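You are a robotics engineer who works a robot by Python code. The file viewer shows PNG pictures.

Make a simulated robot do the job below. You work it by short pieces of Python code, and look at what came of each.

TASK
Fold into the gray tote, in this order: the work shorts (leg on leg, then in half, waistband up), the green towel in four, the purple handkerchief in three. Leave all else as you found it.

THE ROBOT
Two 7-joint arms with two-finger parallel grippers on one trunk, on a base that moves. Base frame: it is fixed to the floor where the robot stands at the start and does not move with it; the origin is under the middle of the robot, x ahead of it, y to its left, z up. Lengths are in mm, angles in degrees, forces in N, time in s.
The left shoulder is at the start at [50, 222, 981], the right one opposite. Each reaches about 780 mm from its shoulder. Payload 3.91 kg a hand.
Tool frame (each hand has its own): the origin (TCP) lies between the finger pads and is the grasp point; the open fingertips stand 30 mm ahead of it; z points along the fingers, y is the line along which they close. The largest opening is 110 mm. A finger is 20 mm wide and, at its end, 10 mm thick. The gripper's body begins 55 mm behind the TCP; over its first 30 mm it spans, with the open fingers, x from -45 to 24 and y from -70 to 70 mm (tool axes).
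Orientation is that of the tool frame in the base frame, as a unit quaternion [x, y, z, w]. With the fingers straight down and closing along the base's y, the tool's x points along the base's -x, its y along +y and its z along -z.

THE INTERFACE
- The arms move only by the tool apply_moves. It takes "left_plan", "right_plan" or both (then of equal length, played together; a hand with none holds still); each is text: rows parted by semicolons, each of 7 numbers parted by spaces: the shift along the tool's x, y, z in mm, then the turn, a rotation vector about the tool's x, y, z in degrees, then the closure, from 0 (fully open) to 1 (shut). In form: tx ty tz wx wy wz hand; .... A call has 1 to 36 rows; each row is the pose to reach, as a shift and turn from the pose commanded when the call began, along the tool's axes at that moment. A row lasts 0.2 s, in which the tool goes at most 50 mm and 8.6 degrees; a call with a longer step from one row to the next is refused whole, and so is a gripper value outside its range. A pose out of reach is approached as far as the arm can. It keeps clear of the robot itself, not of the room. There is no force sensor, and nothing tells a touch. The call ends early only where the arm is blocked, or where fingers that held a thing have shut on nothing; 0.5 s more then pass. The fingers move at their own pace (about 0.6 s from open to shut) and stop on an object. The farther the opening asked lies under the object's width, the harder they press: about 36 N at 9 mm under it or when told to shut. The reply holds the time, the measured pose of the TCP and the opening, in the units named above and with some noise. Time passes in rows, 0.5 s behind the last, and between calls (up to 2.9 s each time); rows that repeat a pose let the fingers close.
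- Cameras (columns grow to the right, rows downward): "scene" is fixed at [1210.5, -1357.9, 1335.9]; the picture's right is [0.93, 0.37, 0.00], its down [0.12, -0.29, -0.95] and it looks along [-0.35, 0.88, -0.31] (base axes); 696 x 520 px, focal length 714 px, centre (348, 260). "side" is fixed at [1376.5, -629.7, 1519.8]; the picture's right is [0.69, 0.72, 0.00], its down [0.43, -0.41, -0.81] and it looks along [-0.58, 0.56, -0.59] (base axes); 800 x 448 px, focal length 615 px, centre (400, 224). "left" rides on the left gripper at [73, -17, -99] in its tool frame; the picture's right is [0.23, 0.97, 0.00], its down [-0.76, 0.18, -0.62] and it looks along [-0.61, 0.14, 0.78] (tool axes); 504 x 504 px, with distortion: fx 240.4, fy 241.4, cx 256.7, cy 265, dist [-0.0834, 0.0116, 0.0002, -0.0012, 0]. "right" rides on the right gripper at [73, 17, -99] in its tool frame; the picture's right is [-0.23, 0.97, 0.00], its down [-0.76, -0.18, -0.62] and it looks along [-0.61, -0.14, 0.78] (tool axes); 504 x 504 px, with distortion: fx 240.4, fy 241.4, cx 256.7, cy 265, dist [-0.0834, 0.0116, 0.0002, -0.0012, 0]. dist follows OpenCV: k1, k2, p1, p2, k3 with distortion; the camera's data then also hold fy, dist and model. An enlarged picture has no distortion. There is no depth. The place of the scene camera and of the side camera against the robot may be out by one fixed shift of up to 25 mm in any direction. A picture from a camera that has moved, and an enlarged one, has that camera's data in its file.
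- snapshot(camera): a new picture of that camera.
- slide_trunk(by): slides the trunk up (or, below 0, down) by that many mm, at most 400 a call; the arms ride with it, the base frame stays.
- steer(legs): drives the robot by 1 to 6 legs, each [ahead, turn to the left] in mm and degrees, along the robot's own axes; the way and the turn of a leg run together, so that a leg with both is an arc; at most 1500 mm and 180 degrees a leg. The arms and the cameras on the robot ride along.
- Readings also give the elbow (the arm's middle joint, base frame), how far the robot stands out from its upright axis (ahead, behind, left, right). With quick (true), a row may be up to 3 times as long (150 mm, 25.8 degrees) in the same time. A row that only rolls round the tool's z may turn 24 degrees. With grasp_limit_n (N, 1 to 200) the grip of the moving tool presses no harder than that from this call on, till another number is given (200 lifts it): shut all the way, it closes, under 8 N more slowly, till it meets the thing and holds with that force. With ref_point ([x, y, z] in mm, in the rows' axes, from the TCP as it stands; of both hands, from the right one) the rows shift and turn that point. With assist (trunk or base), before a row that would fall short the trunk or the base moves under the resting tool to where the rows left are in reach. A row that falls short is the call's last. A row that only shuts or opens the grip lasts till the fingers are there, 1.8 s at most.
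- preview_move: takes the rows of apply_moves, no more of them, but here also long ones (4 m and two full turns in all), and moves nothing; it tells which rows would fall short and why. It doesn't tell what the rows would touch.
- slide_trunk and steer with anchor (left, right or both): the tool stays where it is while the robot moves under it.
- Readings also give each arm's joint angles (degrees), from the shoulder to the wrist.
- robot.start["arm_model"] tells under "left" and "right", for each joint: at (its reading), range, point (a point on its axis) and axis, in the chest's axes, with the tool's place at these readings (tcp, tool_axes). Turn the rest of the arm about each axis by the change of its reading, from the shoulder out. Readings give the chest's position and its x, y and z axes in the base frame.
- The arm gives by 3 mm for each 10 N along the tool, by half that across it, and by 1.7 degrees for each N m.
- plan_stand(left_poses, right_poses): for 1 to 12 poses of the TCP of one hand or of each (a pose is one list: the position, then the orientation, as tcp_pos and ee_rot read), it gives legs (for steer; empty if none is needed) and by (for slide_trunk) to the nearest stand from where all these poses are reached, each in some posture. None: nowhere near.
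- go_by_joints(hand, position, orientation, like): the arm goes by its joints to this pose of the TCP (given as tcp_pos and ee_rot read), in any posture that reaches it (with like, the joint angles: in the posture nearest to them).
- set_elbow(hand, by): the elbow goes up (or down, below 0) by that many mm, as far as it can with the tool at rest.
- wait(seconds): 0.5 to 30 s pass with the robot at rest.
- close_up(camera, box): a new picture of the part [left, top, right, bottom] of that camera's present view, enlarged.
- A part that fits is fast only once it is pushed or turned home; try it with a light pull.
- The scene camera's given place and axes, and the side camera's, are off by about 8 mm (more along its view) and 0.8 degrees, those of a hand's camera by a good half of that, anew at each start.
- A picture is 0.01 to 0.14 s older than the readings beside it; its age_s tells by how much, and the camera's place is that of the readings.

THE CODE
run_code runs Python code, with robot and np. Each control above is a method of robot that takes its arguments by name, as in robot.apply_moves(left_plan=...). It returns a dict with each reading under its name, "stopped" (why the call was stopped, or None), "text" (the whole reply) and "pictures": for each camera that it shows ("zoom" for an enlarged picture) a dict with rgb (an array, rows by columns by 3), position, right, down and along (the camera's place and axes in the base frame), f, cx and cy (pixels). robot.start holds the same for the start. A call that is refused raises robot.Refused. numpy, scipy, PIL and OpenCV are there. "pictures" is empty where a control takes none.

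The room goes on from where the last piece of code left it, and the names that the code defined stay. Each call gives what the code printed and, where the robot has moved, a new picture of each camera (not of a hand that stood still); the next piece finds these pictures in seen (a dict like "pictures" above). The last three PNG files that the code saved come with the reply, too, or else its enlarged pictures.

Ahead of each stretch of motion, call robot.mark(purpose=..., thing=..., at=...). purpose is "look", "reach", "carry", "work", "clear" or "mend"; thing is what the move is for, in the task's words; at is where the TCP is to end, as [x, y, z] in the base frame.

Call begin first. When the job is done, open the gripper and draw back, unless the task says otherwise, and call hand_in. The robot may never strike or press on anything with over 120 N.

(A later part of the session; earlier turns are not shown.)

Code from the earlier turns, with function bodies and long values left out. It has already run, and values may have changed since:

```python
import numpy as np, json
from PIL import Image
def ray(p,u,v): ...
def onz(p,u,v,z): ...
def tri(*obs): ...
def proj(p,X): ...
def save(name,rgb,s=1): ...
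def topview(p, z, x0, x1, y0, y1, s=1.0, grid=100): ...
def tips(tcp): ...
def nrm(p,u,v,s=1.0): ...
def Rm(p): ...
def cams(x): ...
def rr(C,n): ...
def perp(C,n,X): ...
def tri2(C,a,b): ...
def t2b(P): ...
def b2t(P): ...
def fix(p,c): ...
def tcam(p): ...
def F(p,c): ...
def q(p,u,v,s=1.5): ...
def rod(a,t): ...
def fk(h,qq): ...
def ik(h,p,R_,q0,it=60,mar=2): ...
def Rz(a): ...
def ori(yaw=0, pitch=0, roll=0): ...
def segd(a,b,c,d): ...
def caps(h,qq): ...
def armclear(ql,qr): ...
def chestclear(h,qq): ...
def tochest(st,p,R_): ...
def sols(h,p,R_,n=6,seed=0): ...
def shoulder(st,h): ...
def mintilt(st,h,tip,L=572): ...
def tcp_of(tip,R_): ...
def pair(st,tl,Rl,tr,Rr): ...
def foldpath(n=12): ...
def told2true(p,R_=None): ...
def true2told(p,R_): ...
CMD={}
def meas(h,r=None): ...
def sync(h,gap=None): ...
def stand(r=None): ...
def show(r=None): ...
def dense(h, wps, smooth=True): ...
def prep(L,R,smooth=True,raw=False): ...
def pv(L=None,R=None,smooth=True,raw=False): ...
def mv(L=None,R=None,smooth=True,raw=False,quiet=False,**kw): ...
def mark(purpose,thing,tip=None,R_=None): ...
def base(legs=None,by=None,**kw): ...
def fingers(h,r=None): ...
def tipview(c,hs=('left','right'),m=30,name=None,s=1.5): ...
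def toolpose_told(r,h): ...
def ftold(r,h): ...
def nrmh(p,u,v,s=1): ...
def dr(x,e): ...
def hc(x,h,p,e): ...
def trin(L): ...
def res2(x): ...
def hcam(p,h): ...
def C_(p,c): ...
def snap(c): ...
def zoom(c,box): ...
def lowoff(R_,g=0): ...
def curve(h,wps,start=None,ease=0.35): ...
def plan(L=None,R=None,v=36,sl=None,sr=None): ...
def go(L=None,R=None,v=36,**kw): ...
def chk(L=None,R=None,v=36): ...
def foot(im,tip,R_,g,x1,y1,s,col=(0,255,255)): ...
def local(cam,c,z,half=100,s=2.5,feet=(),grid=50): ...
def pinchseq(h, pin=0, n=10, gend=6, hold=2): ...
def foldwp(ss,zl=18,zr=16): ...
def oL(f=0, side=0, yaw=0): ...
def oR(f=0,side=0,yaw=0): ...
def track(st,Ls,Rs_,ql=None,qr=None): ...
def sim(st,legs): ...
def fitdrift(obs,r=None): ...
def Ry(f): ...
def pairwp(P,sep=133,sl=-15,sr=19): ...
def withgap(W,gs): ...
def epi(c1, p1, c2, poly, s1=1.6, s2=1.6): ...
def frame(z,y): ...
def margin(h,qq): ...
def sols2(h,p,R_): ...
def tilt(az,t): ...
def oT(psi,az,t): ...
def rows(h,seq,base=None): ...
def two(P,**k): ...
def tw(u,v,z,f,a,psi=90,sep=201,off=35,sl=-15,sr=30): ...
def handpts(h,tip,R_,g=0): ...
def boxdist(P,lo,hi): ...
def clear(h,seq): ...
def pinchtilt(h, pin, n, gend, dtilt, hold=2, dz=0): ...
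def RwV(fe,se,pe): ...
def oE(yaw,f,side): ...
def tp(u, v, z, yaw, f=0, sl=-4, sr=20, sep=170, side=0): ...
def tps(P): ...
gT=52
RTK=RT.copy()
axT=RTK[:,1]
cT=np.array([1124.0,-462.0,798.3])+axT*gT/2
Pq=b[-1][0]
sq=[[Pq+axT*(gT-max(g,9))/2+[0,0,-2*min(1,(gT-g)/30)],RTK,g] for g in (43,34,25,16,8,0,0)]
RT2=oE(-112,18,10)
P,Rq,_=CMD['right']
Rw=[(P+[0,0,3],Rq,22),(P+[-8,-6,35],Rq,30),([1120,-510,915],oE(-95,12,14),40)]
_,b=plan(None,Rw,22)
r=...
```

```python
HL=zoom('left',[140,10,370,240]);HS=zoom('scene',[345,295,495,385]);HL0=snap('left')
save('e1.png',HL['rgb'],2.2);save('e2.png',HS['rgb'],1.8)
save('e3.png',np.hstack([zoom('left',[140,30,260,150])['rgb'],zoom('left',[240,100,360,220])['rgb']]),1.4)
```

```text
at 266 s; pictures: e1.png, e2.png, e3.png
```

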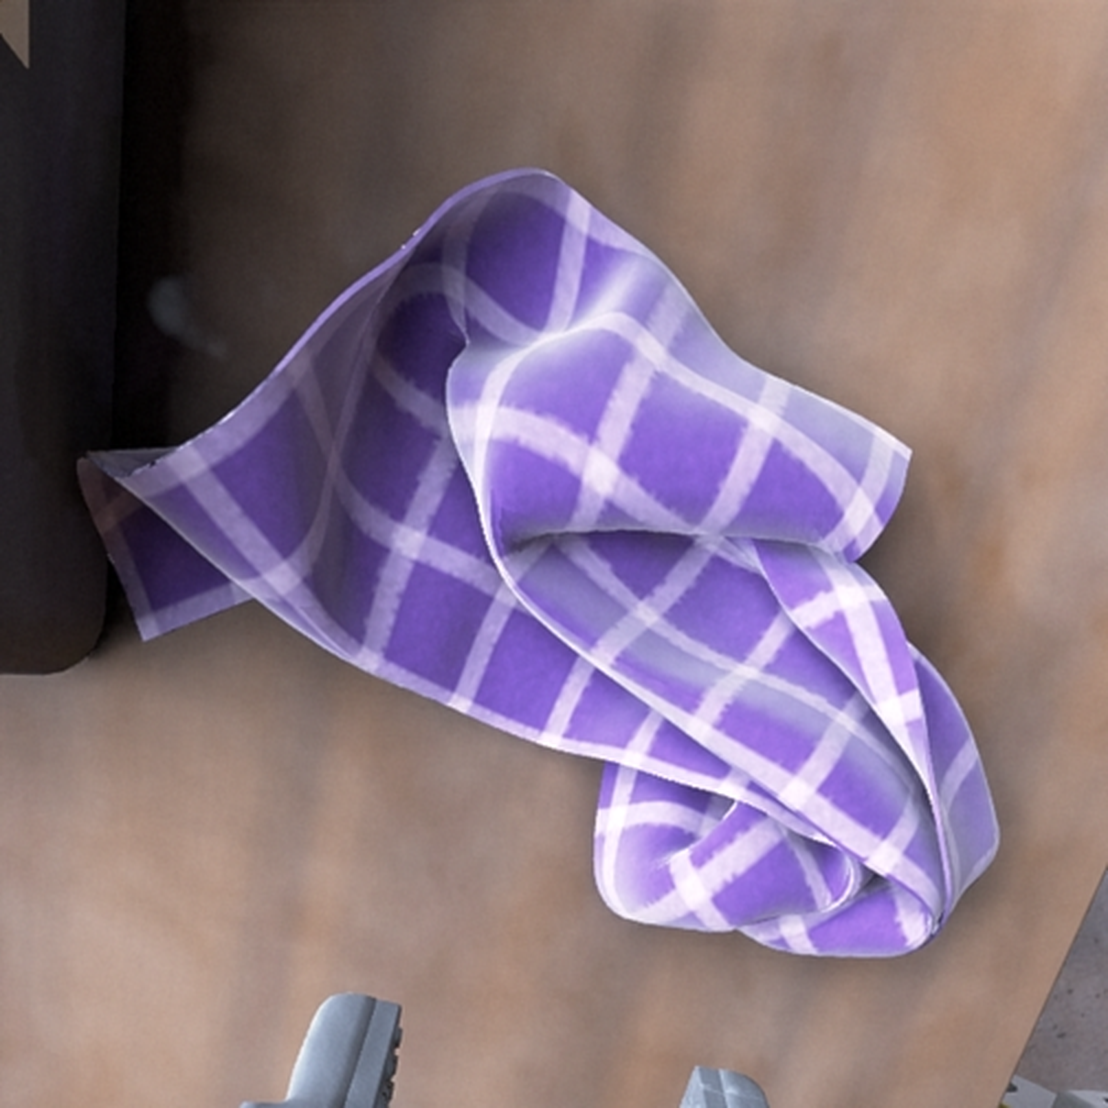

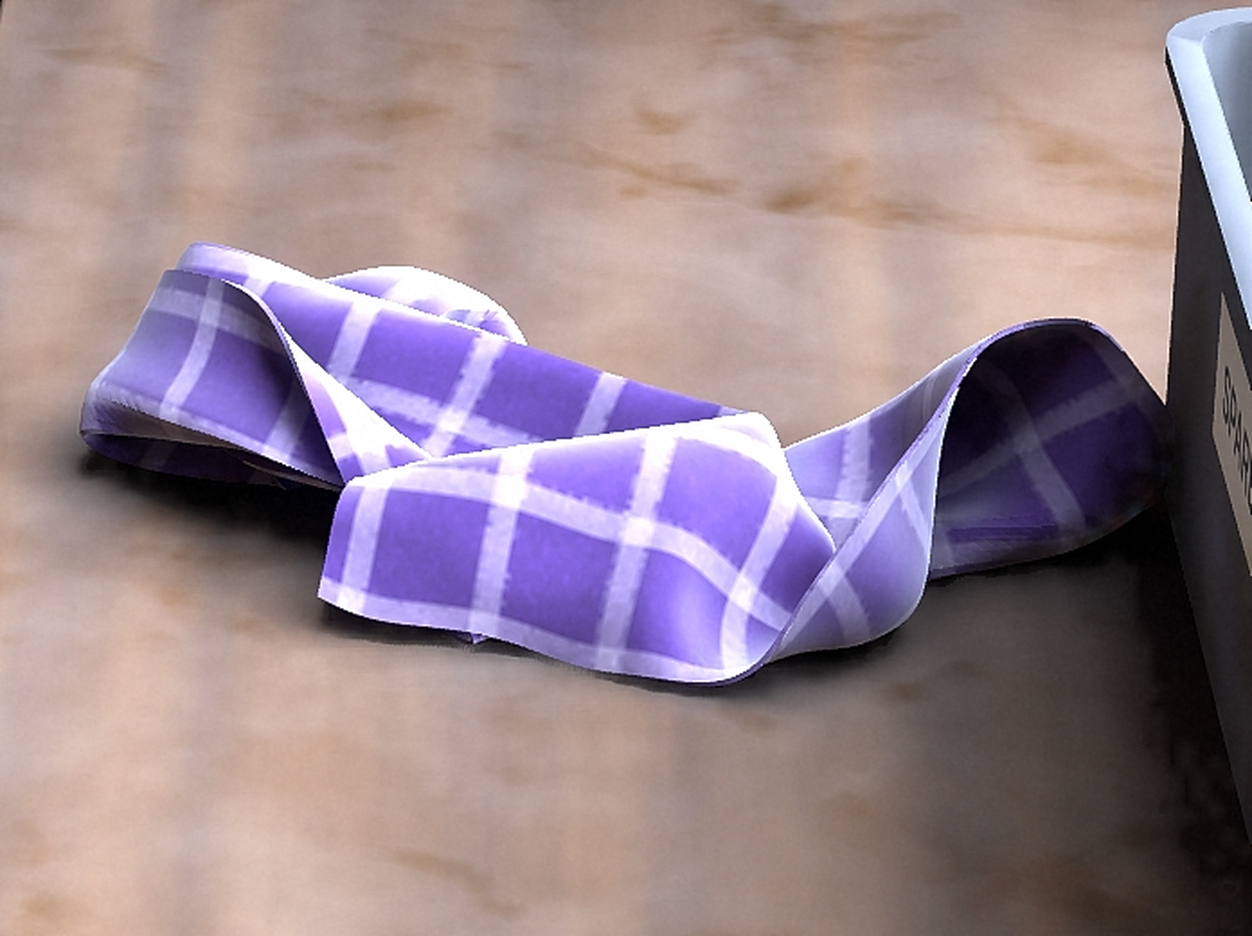

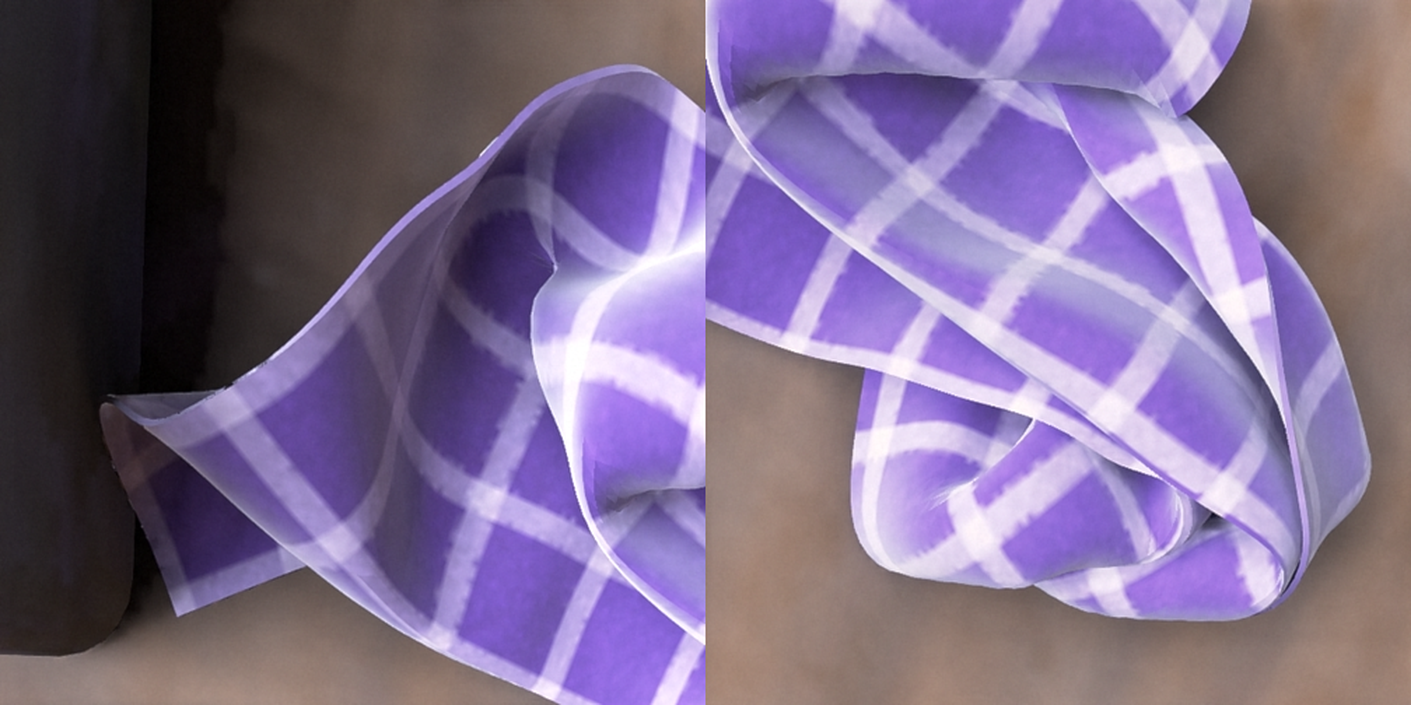

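```python
import os,glob
import json
print(sorted(os.path.basename(f) for f in glob.glob('pics/3[0-5]*.png') if 'right' in f or 'left' in f))
print(open('pics/348_right.json').read()[:900])
```

```text
['301_left.png', '301_right.png', '303_left.png', '304_right.png', '307_left.png', '307_right.png', '309_left.png', '309_right.png', '315_left.png', '315_right.png', '317_left.png', '318_right.png', '321_left.png', '321_right.png', '325_left.png', '325_right.png', '327_left.png', '327_right.png', '330_left.png', '331_right.png', '333_left.png', '333_right.png', '338_left.png', '338_right.png', '343_left.png', '343_right.png', '348_left.png', '348_right.png', '352_left.png', '352_right.png', '356_left.png', '357_right.png', '359_left.png', '359_right.png']
{"position": [993.9, 2.9, 1036.5], "right": [0.0541, -0.9956, -0.0766], "down": [-0.9345, -0.0775, 0.3473], "along": [-0.3517, 0.0528, -0.9346], "f": 240.4, "cx": 256.7, "cy": 265.0, "fy": 241.4, "dist": [-0.0834, 0.0116, 0.0002, -0.0012, 0], "model": "radial", "age_s": 0.037}
at 266 s; pictures: none, as the robot has not moved
```

```python
def loadp(n):
    d=json.load(open('pics/%s.json'%n));d['rgb']=np.array(Image.open('pics/%s.png'%n).convert('RGB'))
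    for k in('position','right','down','along'): d[k]=np.array(d[k])
    return C_(d,n.split('_')[1])
PA=loadp('333_right');PB=loadp('348_right');PC=loadp('352_right');PD=loadp('321_right');PE=loadp('343_right')
for p in(PA,PB,PC,PD,PE): print(np.round(p['position']))
save('e1.png',np.hstack([p['rgb'] for p in(PA,PE,PB)]),1)
save('e2.png',np.hstack([p['rgb'] for p in(PC,PD,loadp('352_left'))]),1)
```

```text
[ 922. -329.  953.]
[ 940. -267. 1030.]
[ 976. -606. 1251.]
[ 850. -373.  877.]
[ 947. -322.  900.]
at 266 s; pictures: e1.png, e2.png
```

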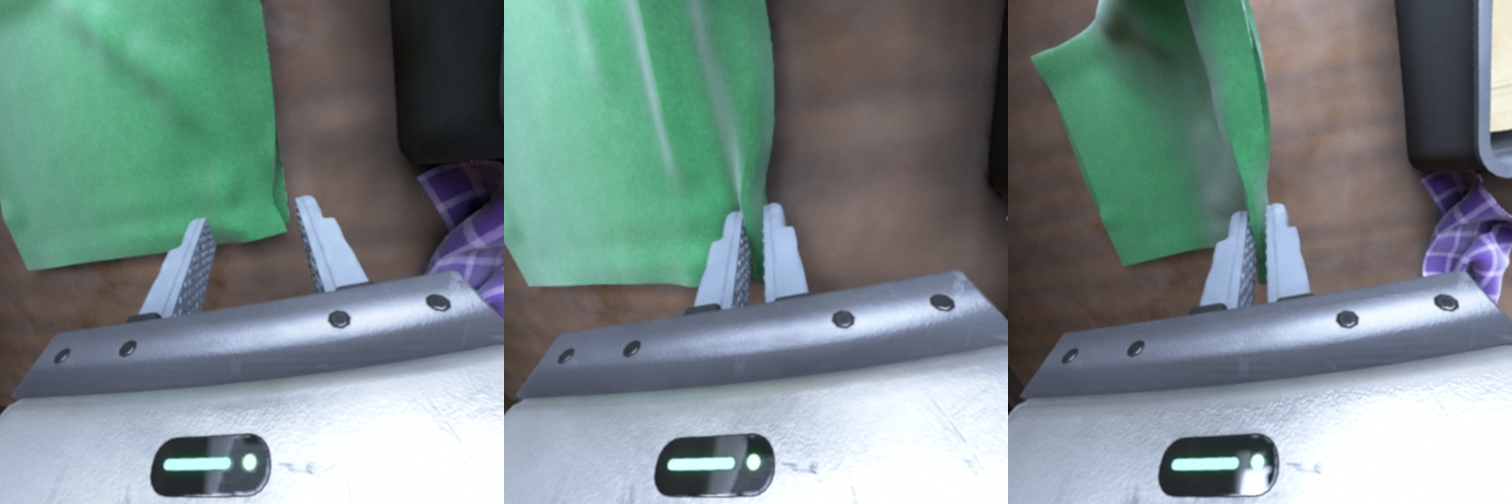

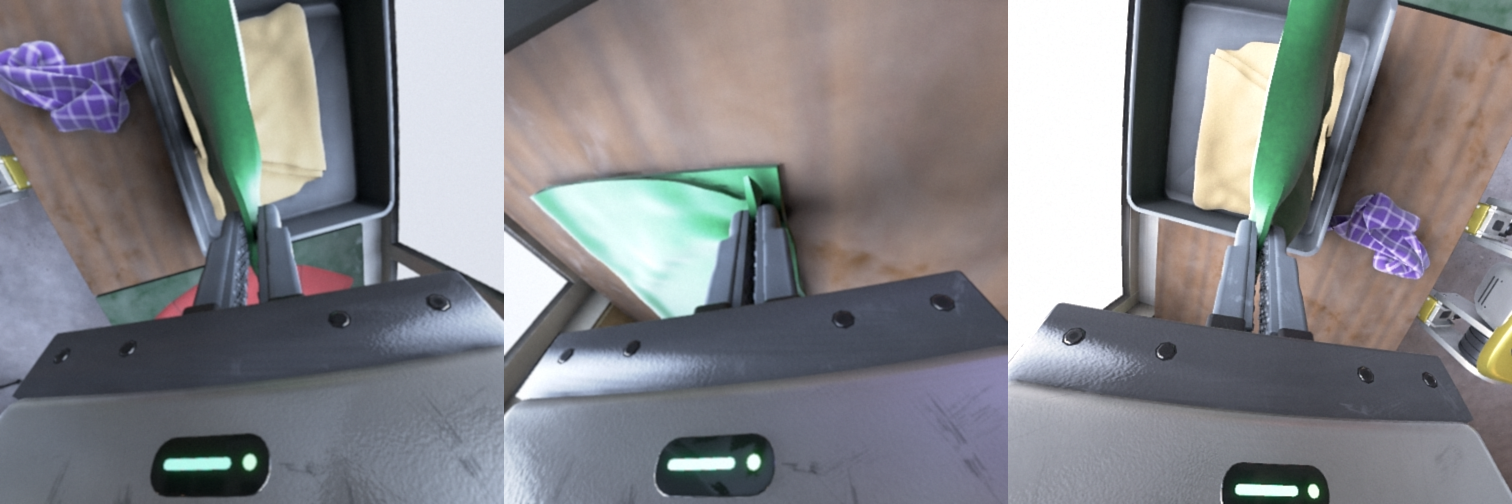

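```python
save('e1.png',np.hstack([PA['rgb'][150:290,400:504],PB['rgb'][160:300,400:504]]),6)
print('c1',tri((PA,417,178),q(HL,143,640,2.2)),tri((PB,413,178),q(HL,143,640,2.2)))
print('c2',tri(q(HS,320,596,1.8),q(HL,911,452,2.2)))
hem_s=[(320,596),(480,635),(620,672),(720,683),(770,660),(850,535),(940,410),(985,345),(1060,320),(1110,340),(1165,400),(1165,480),(1050,555),(930,577)]
for p in[(770,375),(640,240),(545,172),(420,230),(300,345),(190,445),(120,478),(85,457)]:
    print(p,epi(HL,p,HS,hem_s,2.2,1.8))
print('ridge',tri(q(HS,370,480,1.8),q(HL,850,525,2.2)),tri(q(HS,512,490,1.8),q(HL,762,420,2.2)),tri(q(HS,345,590,1.8),q(HL,885,442,2.2)),tri(q(HS,487,620,1.8),q(HL,775,383,2.2)))
```

```text
c1 (array([ 910.1, -408.9,  760.4]), [0.7, 0.7]) (array([ 911.6, -409.6,  759.2]), [0.6, 0.6])
c2 (array([ 733.5, -491.5,  768.5]), [0.2, 0.2])
(770, 375) (array([ 770.1, -498.6,  763.5]), 0.2)
(640, 240) (array([ 806.7, -514.3,  763.6]), 0.1)
(545, 172) (array([ 829.4, -516.9,  773.4]), 0.0)
(420, 230) (array([ 850.2, -494.5,  798. ]), 0.1)
(300, 345) (array([ 868. , -468.4,  812.8]), 0.0)
(190, 445) (array([ 886.2, -447.2,  816.4]), 0.1)
(120, 478) (array([ 901. , -439. ,  810.9]), 0.0)
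(85, 457) (array([ 911.1, -441.7,  801.7]), 0.0)
ridge (array([ 745.1, -470.9,  785.8]), [1.6, 1.6]) (array([ 773.7, -483.6,  790.9]), [0.0, 0.0]) (array([ 739.7, -491.4,  769.8]), [0.8, 0.8]) (array([ 769.1, -496.6,  766.7]), [0.1, 0.1])
at 266 s; pictures: e1.png
```

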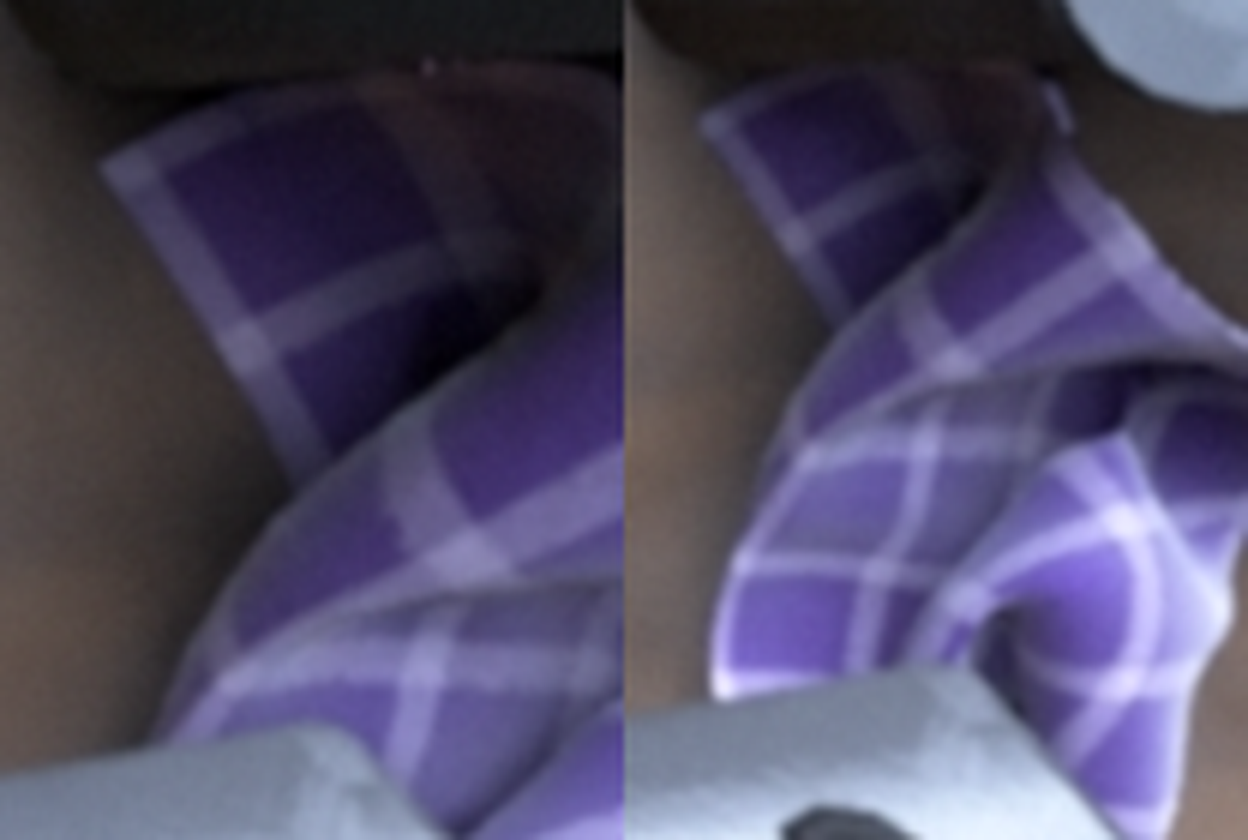

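```python
RH=oE(180,0,0)
Rw=[([980,-560,935],oE(-125,8,8),44),([830,-530,900],oE(-160,3,3),48),([755,-478,835],RH,50)]
Lw=[([820,-260,945],oL(0,-35),40),([845,-130,925],oL(0,-75),38)]
a,b=plan(Lw,Rw,38)
r=pv(a,b,raw=True);print(len(a),clear('left',a),clear('right',b))
if 'short' not in r['text']:
    mark('reach','purple handkerchief',Rw[-1][0],RH)
    r=mv(a,b,raw=True)
    Rc=snap('right');HR=zoom('right',[140,90,380,330])
    save('e1.png',HR['rgb'],2)
    save('e2.png',local(Rc,(760,-470),785,60,6,feet=[([755,-478,778],RH,50)],grid=20))
```

```text
left max step [24.7  5.4] rows 14
right max step [32.9  7.6] rows 14
every row is in reach
14 (np.float64(107.9), np.float64(903.5)) (np.float64(49.5), np.float64(835.0))
t 269.0 stopped None stand (np.float64(530.3), np.float64(-401.5), np.float64(-0.0), 200.8)
  left tip [ 846.3 -129.9  925.1] dev [1.3 0.1 0.1] ang 0.3 gap 39.4 q [65, 85, -103, 96, -11, 70, -125] elbow [ 619.  116. 1158.]
  right tip [ 753.5 -476.6  835. ] dev [-1.5  1.4  0. ] ang 0.2 gap 48.7 q [58, 31, -93, 135, -124, 95, 103] elbow [ 802. -760. 1039.]
at 269 s; pictures: scene, right, left, side, e1.png, e2.png
```

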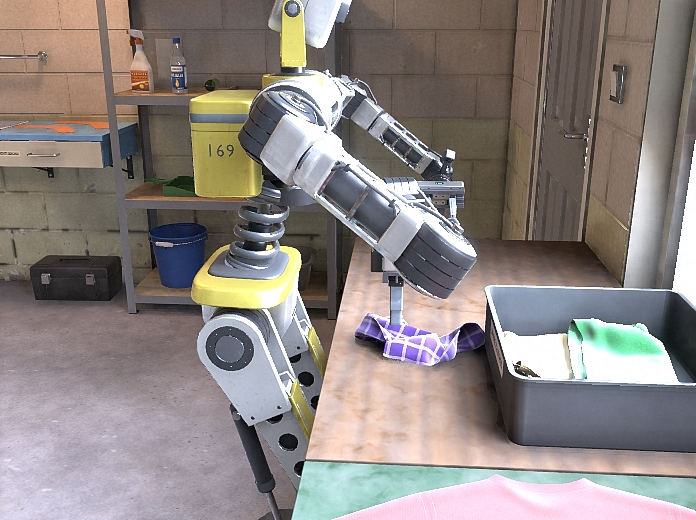

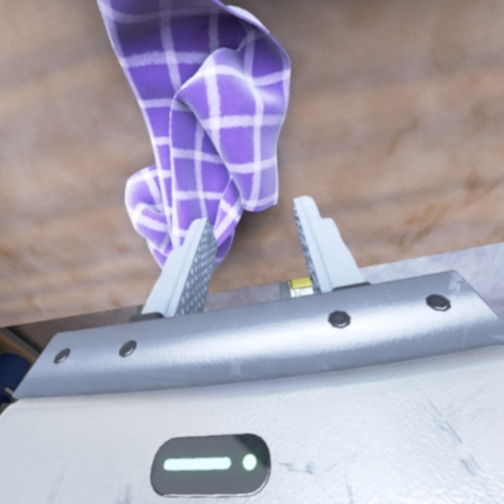

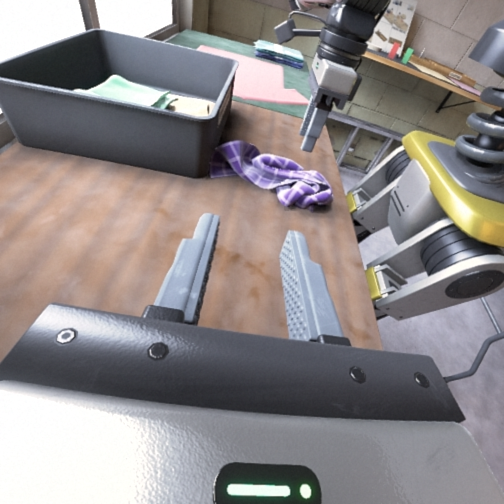

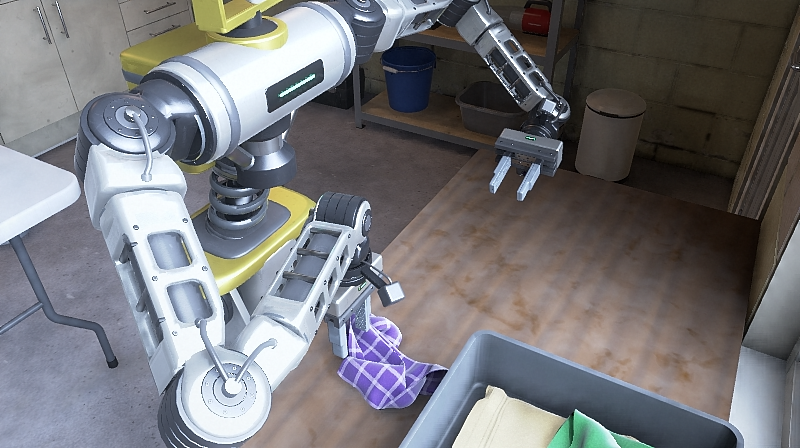

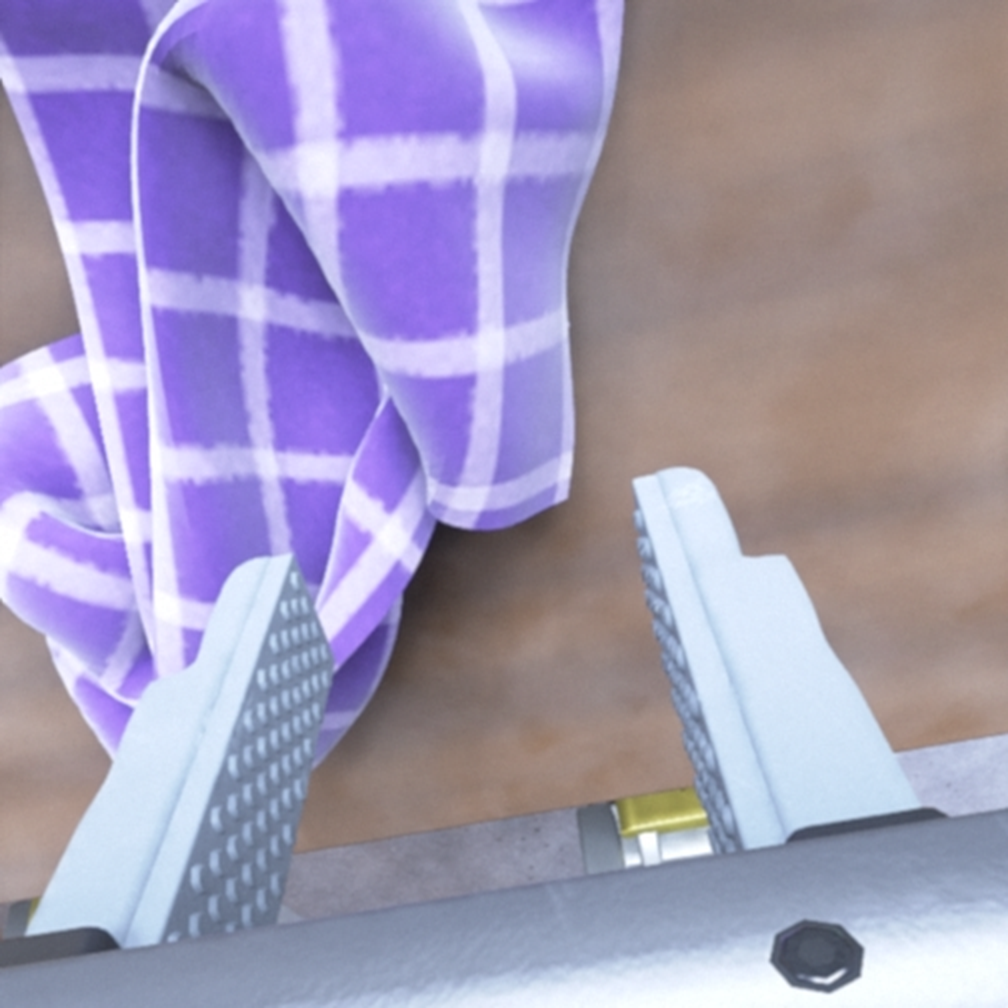

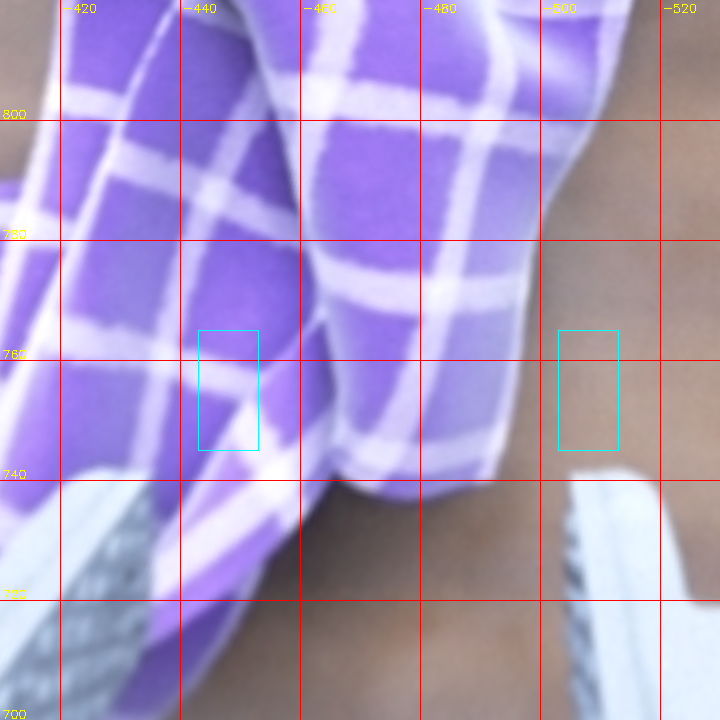

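```python
cH=np.array([756.5,-485,777.0])
_,b=plan(None,[(cH+[0,0,25],RH,42),(cH,RH,42)],18)
sq=[[cH+np.array([0,1,0])*(42-max(g,8))/2,RH,g] for g in (33,24,16,8,0,0)]
mark('reach','purple handkerchief',sq[-1][0],RH)
r=mv(None,b+sq,raw=True)
save('e1.png',zoom('right',[140,90,380,330])['rgb'],2)
save('e2.png',zoom('scene',[345,295,495,385])['rgb'],1.5)
```

```text
t 271.3 stopped None stand (np.float64(530.3), np.float64(-401.5), np.float64(-0.0), 200.8)
  left tip [ 846.2 -130.   925.1] dev [ 1.2 -0.   0.1] ang 0.4 gap 39.4 q [65, 85, -103, 96, -12, 70, -125] elbow [ 619.  116. 1159.]
  right tip [ 754.9 -466.2  776.8] dev [-1.6  1.8 -0.2] ang 0.1 gap 2.4 q [52, 29, -98, 126, -132, 89, 100] elbow [ 790. -753. 1014.]
at 271 s; pictures: scene, right, side, e1.png, e2.png
```

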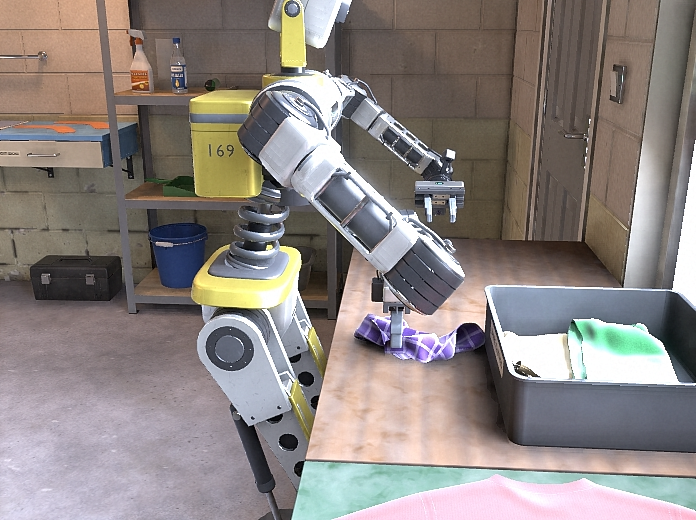

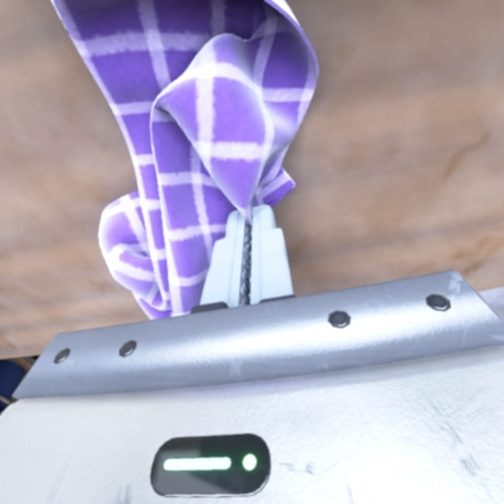

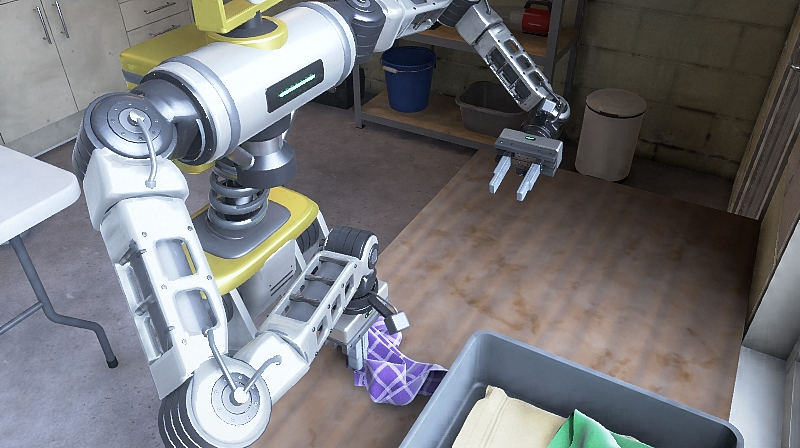

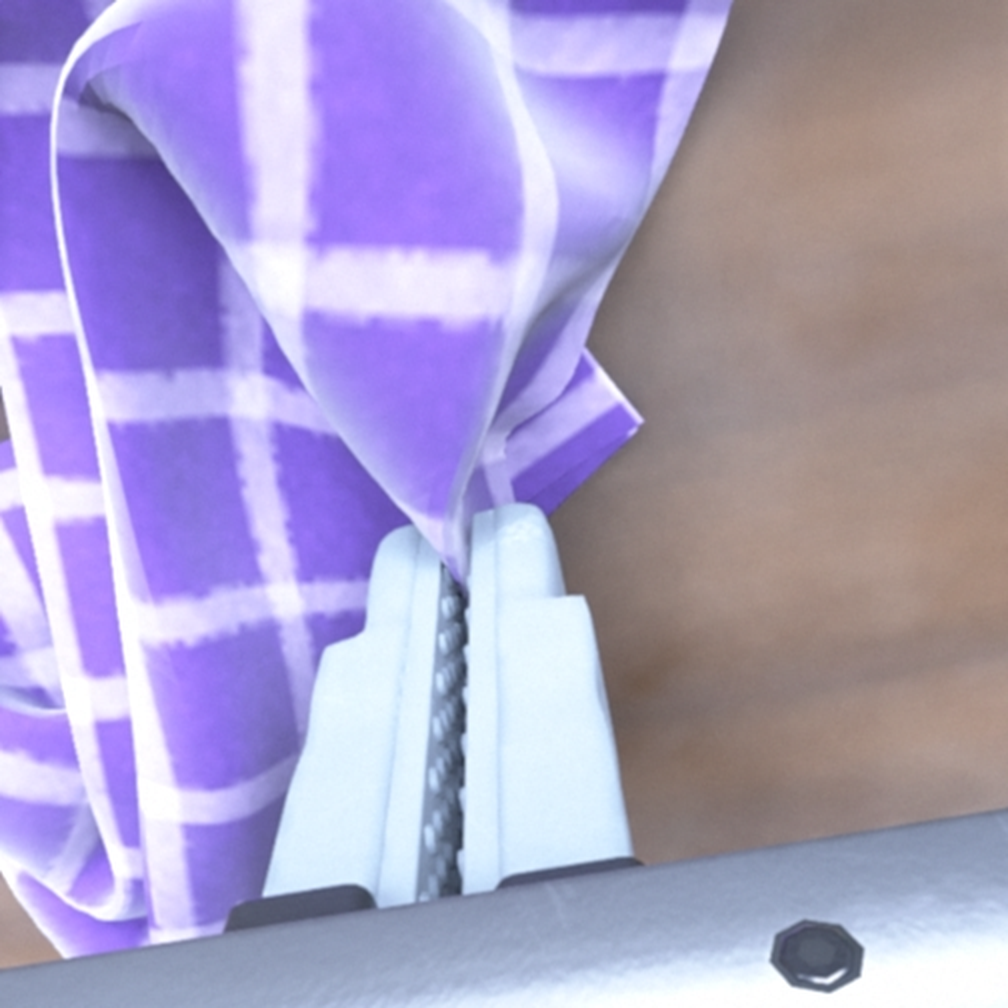

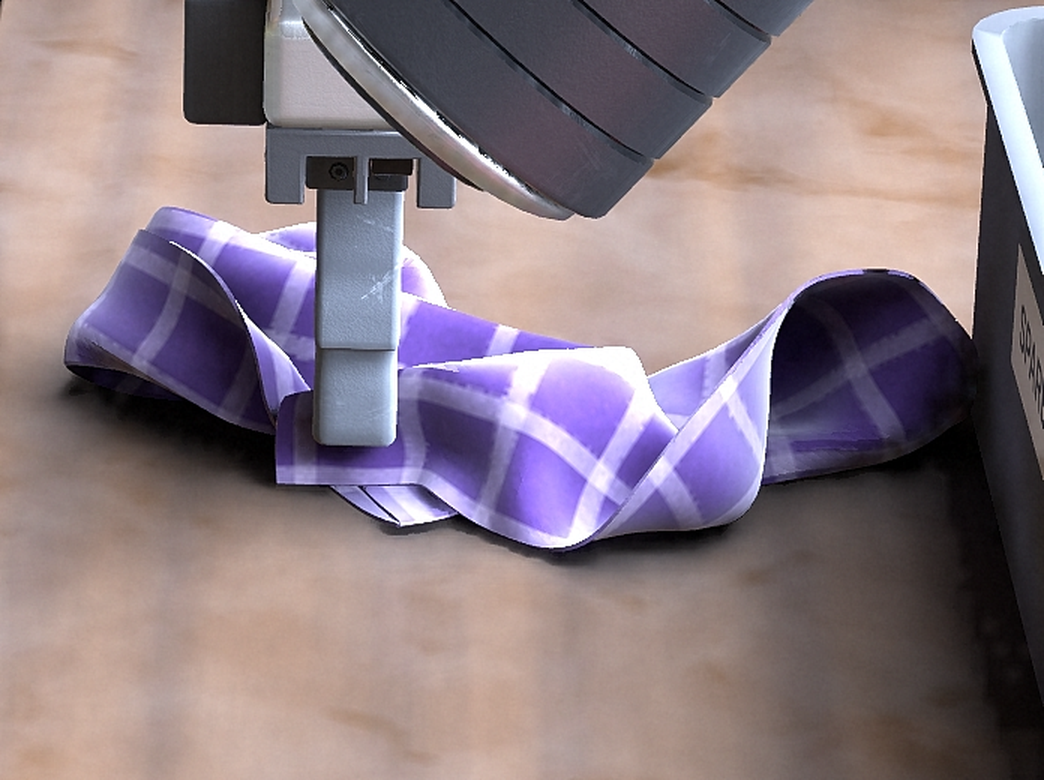

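```python
Rw=[([770,-462,880],oE(-175,0,2),0),([800,-420,1030],oE(-145,2,6),0),([825,-350,1150],oE(-110,3,10),0),([830,-320,1175],oE(-90,3,12),0)]
r=chk(None,Rw,v=32);_,b=plan(None,Rw,32);print(len(b),clear('right',b))
if 'short' not in r['text']:
    mark('carry','purple handkerchief',Rw[-1][0],Rw[-1][1])
    r=go(None,Rw,v=32)
    HS=zoom('scene',[330,100,530,350]);HD=zoom('side',[330,40,630,400]);HL=snap('left')
    save('e1.png',HS['rgb'],1.6);save('e2.png',HD['rgb'],1.6);save('e3.png',HL['rgb'],1.8)
```

```text
right max step [33.2  6.6] rows 19
every row is in reach
19 (np.float64(72.3), np.float64(798.8))
t 275.5 stopped None stand (np.float64(530.3), np.float64(-401.5), np.float64(-0.0), 199.7)
  left tip [ 846.  -129.9  925.3] dev [1.  0.1 0.3] ang 0.4 gap 39.4 q [65, 85, -103, 96, -12, 70, -124] elbow [ 618.  115. 1158.]
  right tip [ 829.7 -318.7 1175.9] dev [-0.3  1.3  0.9] ang 0.3 gap 2.6 q [108, 4, -66, 99, -72, 99, 11] elbow [ 859. -630. 1283.]
at 277 s; pictures: scene, right, side, e1.png, e2.png, e3.png
```

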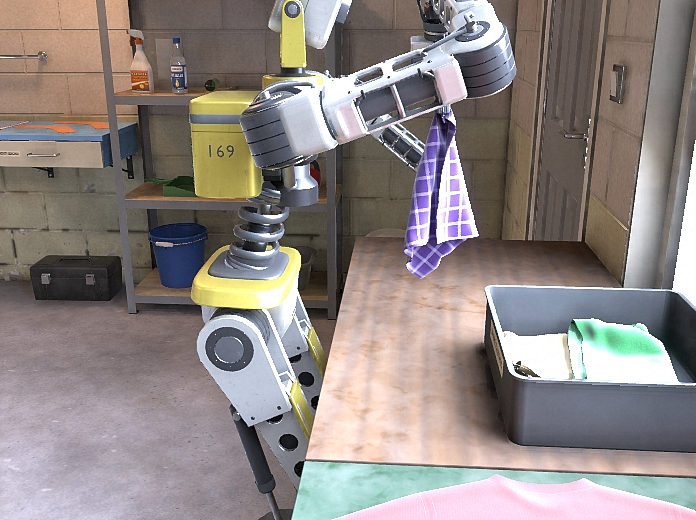

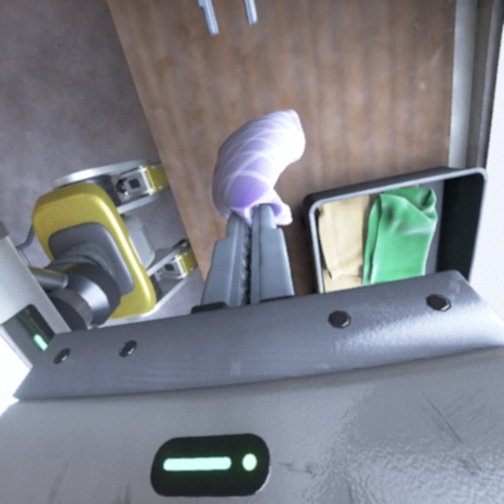

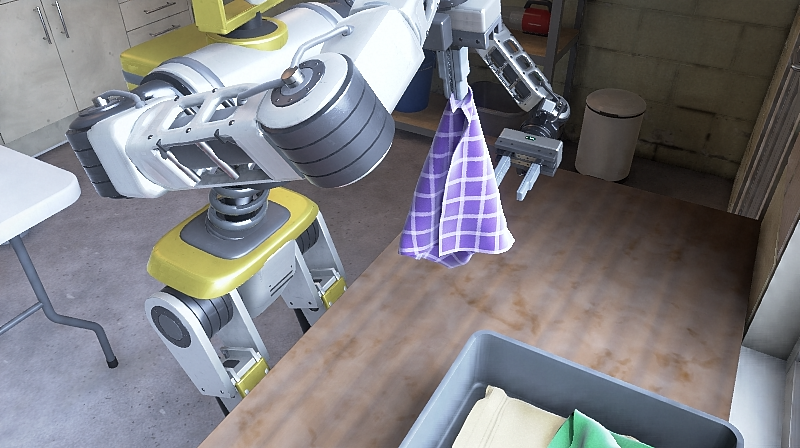

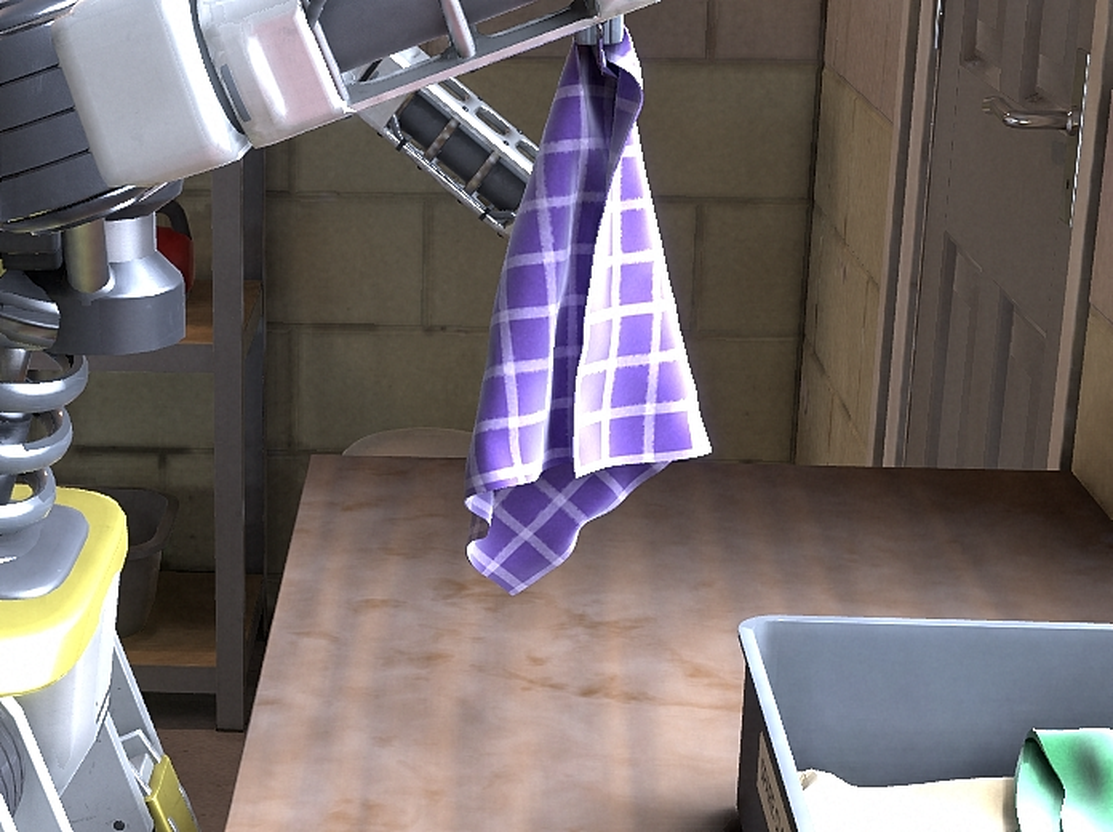

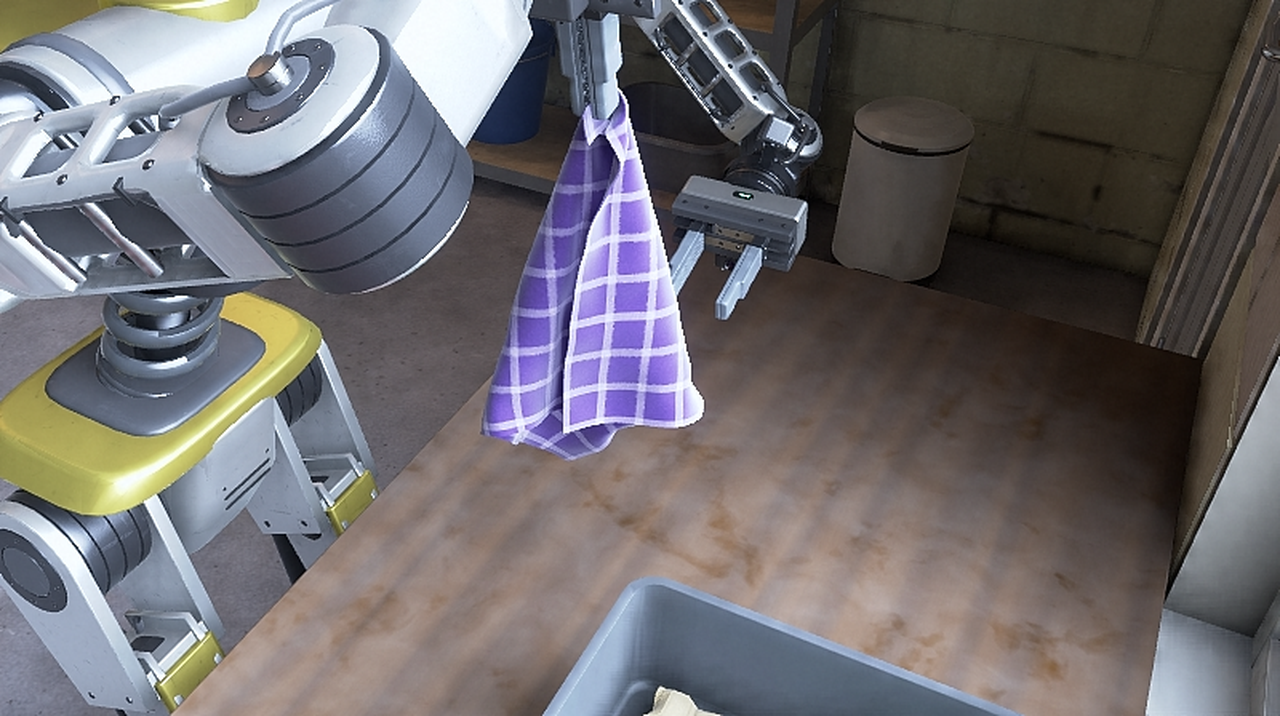

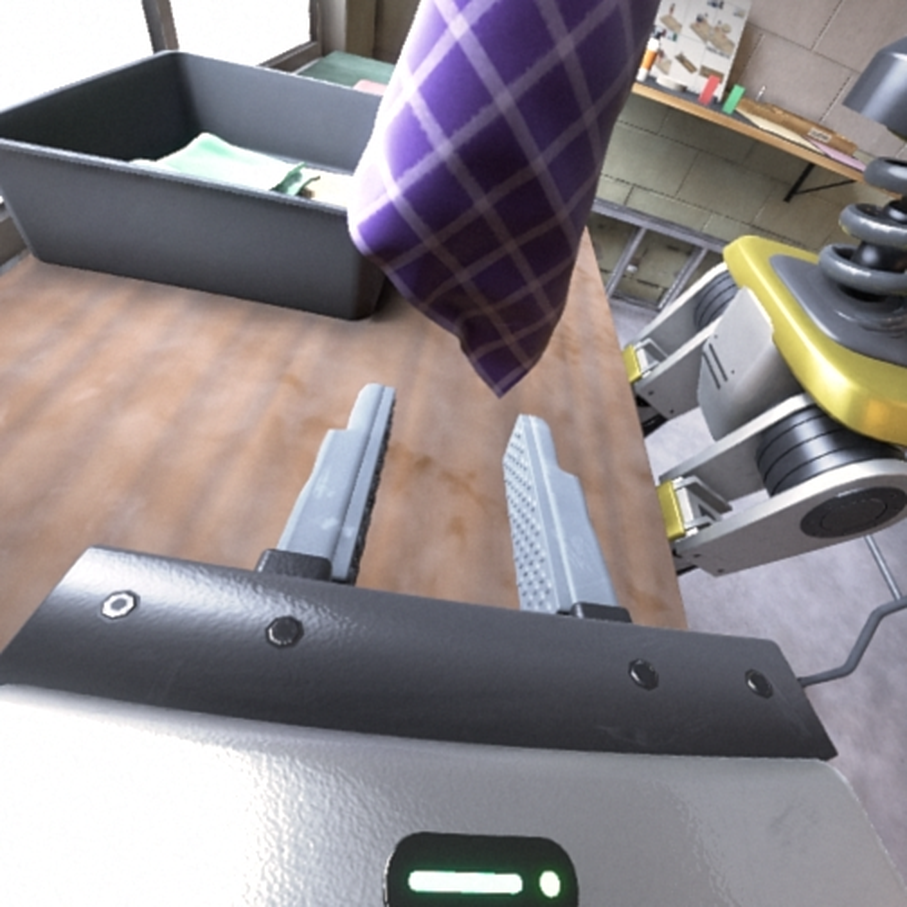

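```python
HS=zoom('scene',[395,190,490,285]);HD=zoom('side',[390,190,525,275])
save('e1.png',HS['rgb'],1.6);save('e2.png',HD['rgb'],1.6)
```

```text
at 280 s; pictures: e1.png, e2.png
```

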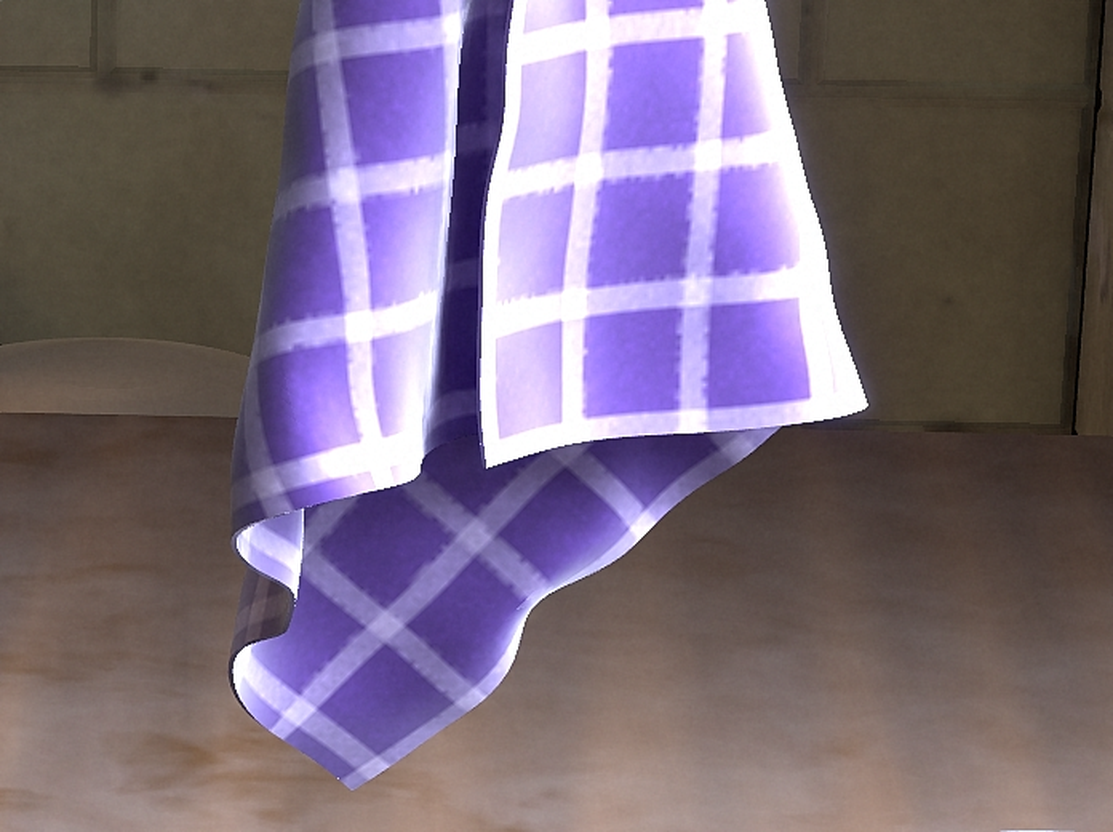

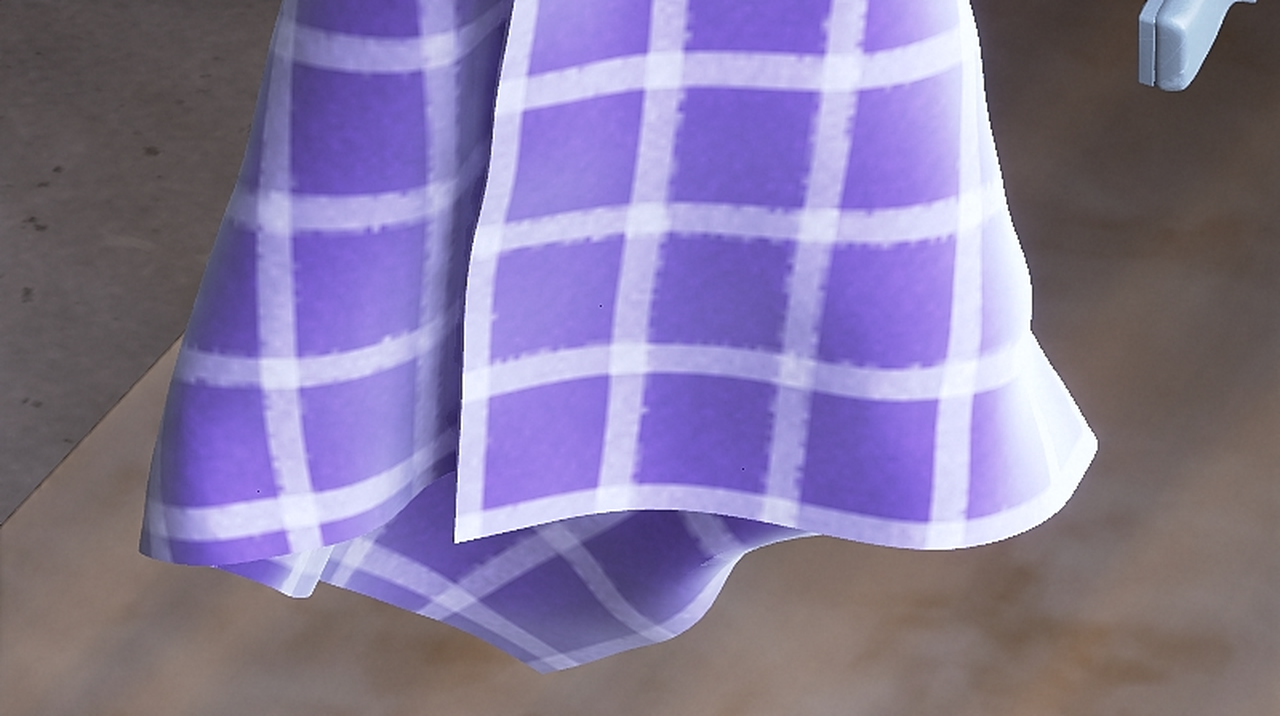

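```python
pairs={'c1':((487,467),(456,542)),'s1':((574,435),(615,498)),'s2':((692,417),(783,510)),'s3':((822,410),(950,533)),'h1':((490,322),(475,385)),'h2':((495,187),(487,240)),'h3':((513,45),(510,97)),'x11':((575,305),(628,358)),'x21':((695,292),(797,372)),'c4':((352,790),(545,672)),'lobeA':((365,460),(298,510)),'lobeB':((357,326),(280,372)),'lobeC':((343,185),(275,214))}
for k,(p1,p2) in pairs.items(): print(k,tri(q(HS,*p1,1.6),q(HD,*p2,1.6)))
print(epi(HD,(420,490),HS,[(420,470),(440,455),(478,432)]),epi(HD,(142,550),HS,[(233,540),(300,510),(420,475)]),epi(HD,(340,547),HS,[(233,540),(300,510),(420,475),(425,455)]))
```

```text
c1 (array([ 823.1, -348.9,  934.8]), [0.2, 0.2])
s1 (array([ 842.6, -325.3,  935.5]), [0.5, 0.5])
s2 (array([ 869.4, -314.2,  936.4]), [0.2, 0.2])
s3 (array([ 898. , -306.7,  936.8]), [0.2, 0.2])
h1 (array([ 822.8, -343.4,  965.5]), [0.1, 0.1])
h2 (array([ 822.7, -341.1,  994.7]), [0.1, 0.1])
h3 (array([ 825.6, -341.3, 1025.3]), [0.3, 0.3])
x11 (array([ 841.9, -321.9,  963.9]), [0.4, 0.4])
x21 (array([ 868.7, -311.1,  964.2]), [0.1, 0.1])
c4 (array([ 799.9, -255.8,  826.3]), [0.0, 0.0])
lobeA (array([ 796.8, -358.5,  938.5]), [0.0, 0.0])
lobeB (array([ 793.9, -360.5,  968.8]), [0.1, 0.1])
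lobeC (array([ 790.2, -356.3,  998.2]), [0.0, 0.0])
(array([ 808.9, -333.9,  929.7]), 0.9) (array([ 768.9, -364.3,  922. ]), 0.4) (array([ 808.7, -365.2,  939.6]), 0.0)
at 280 s; pictures: none, as the robot has not moved
```

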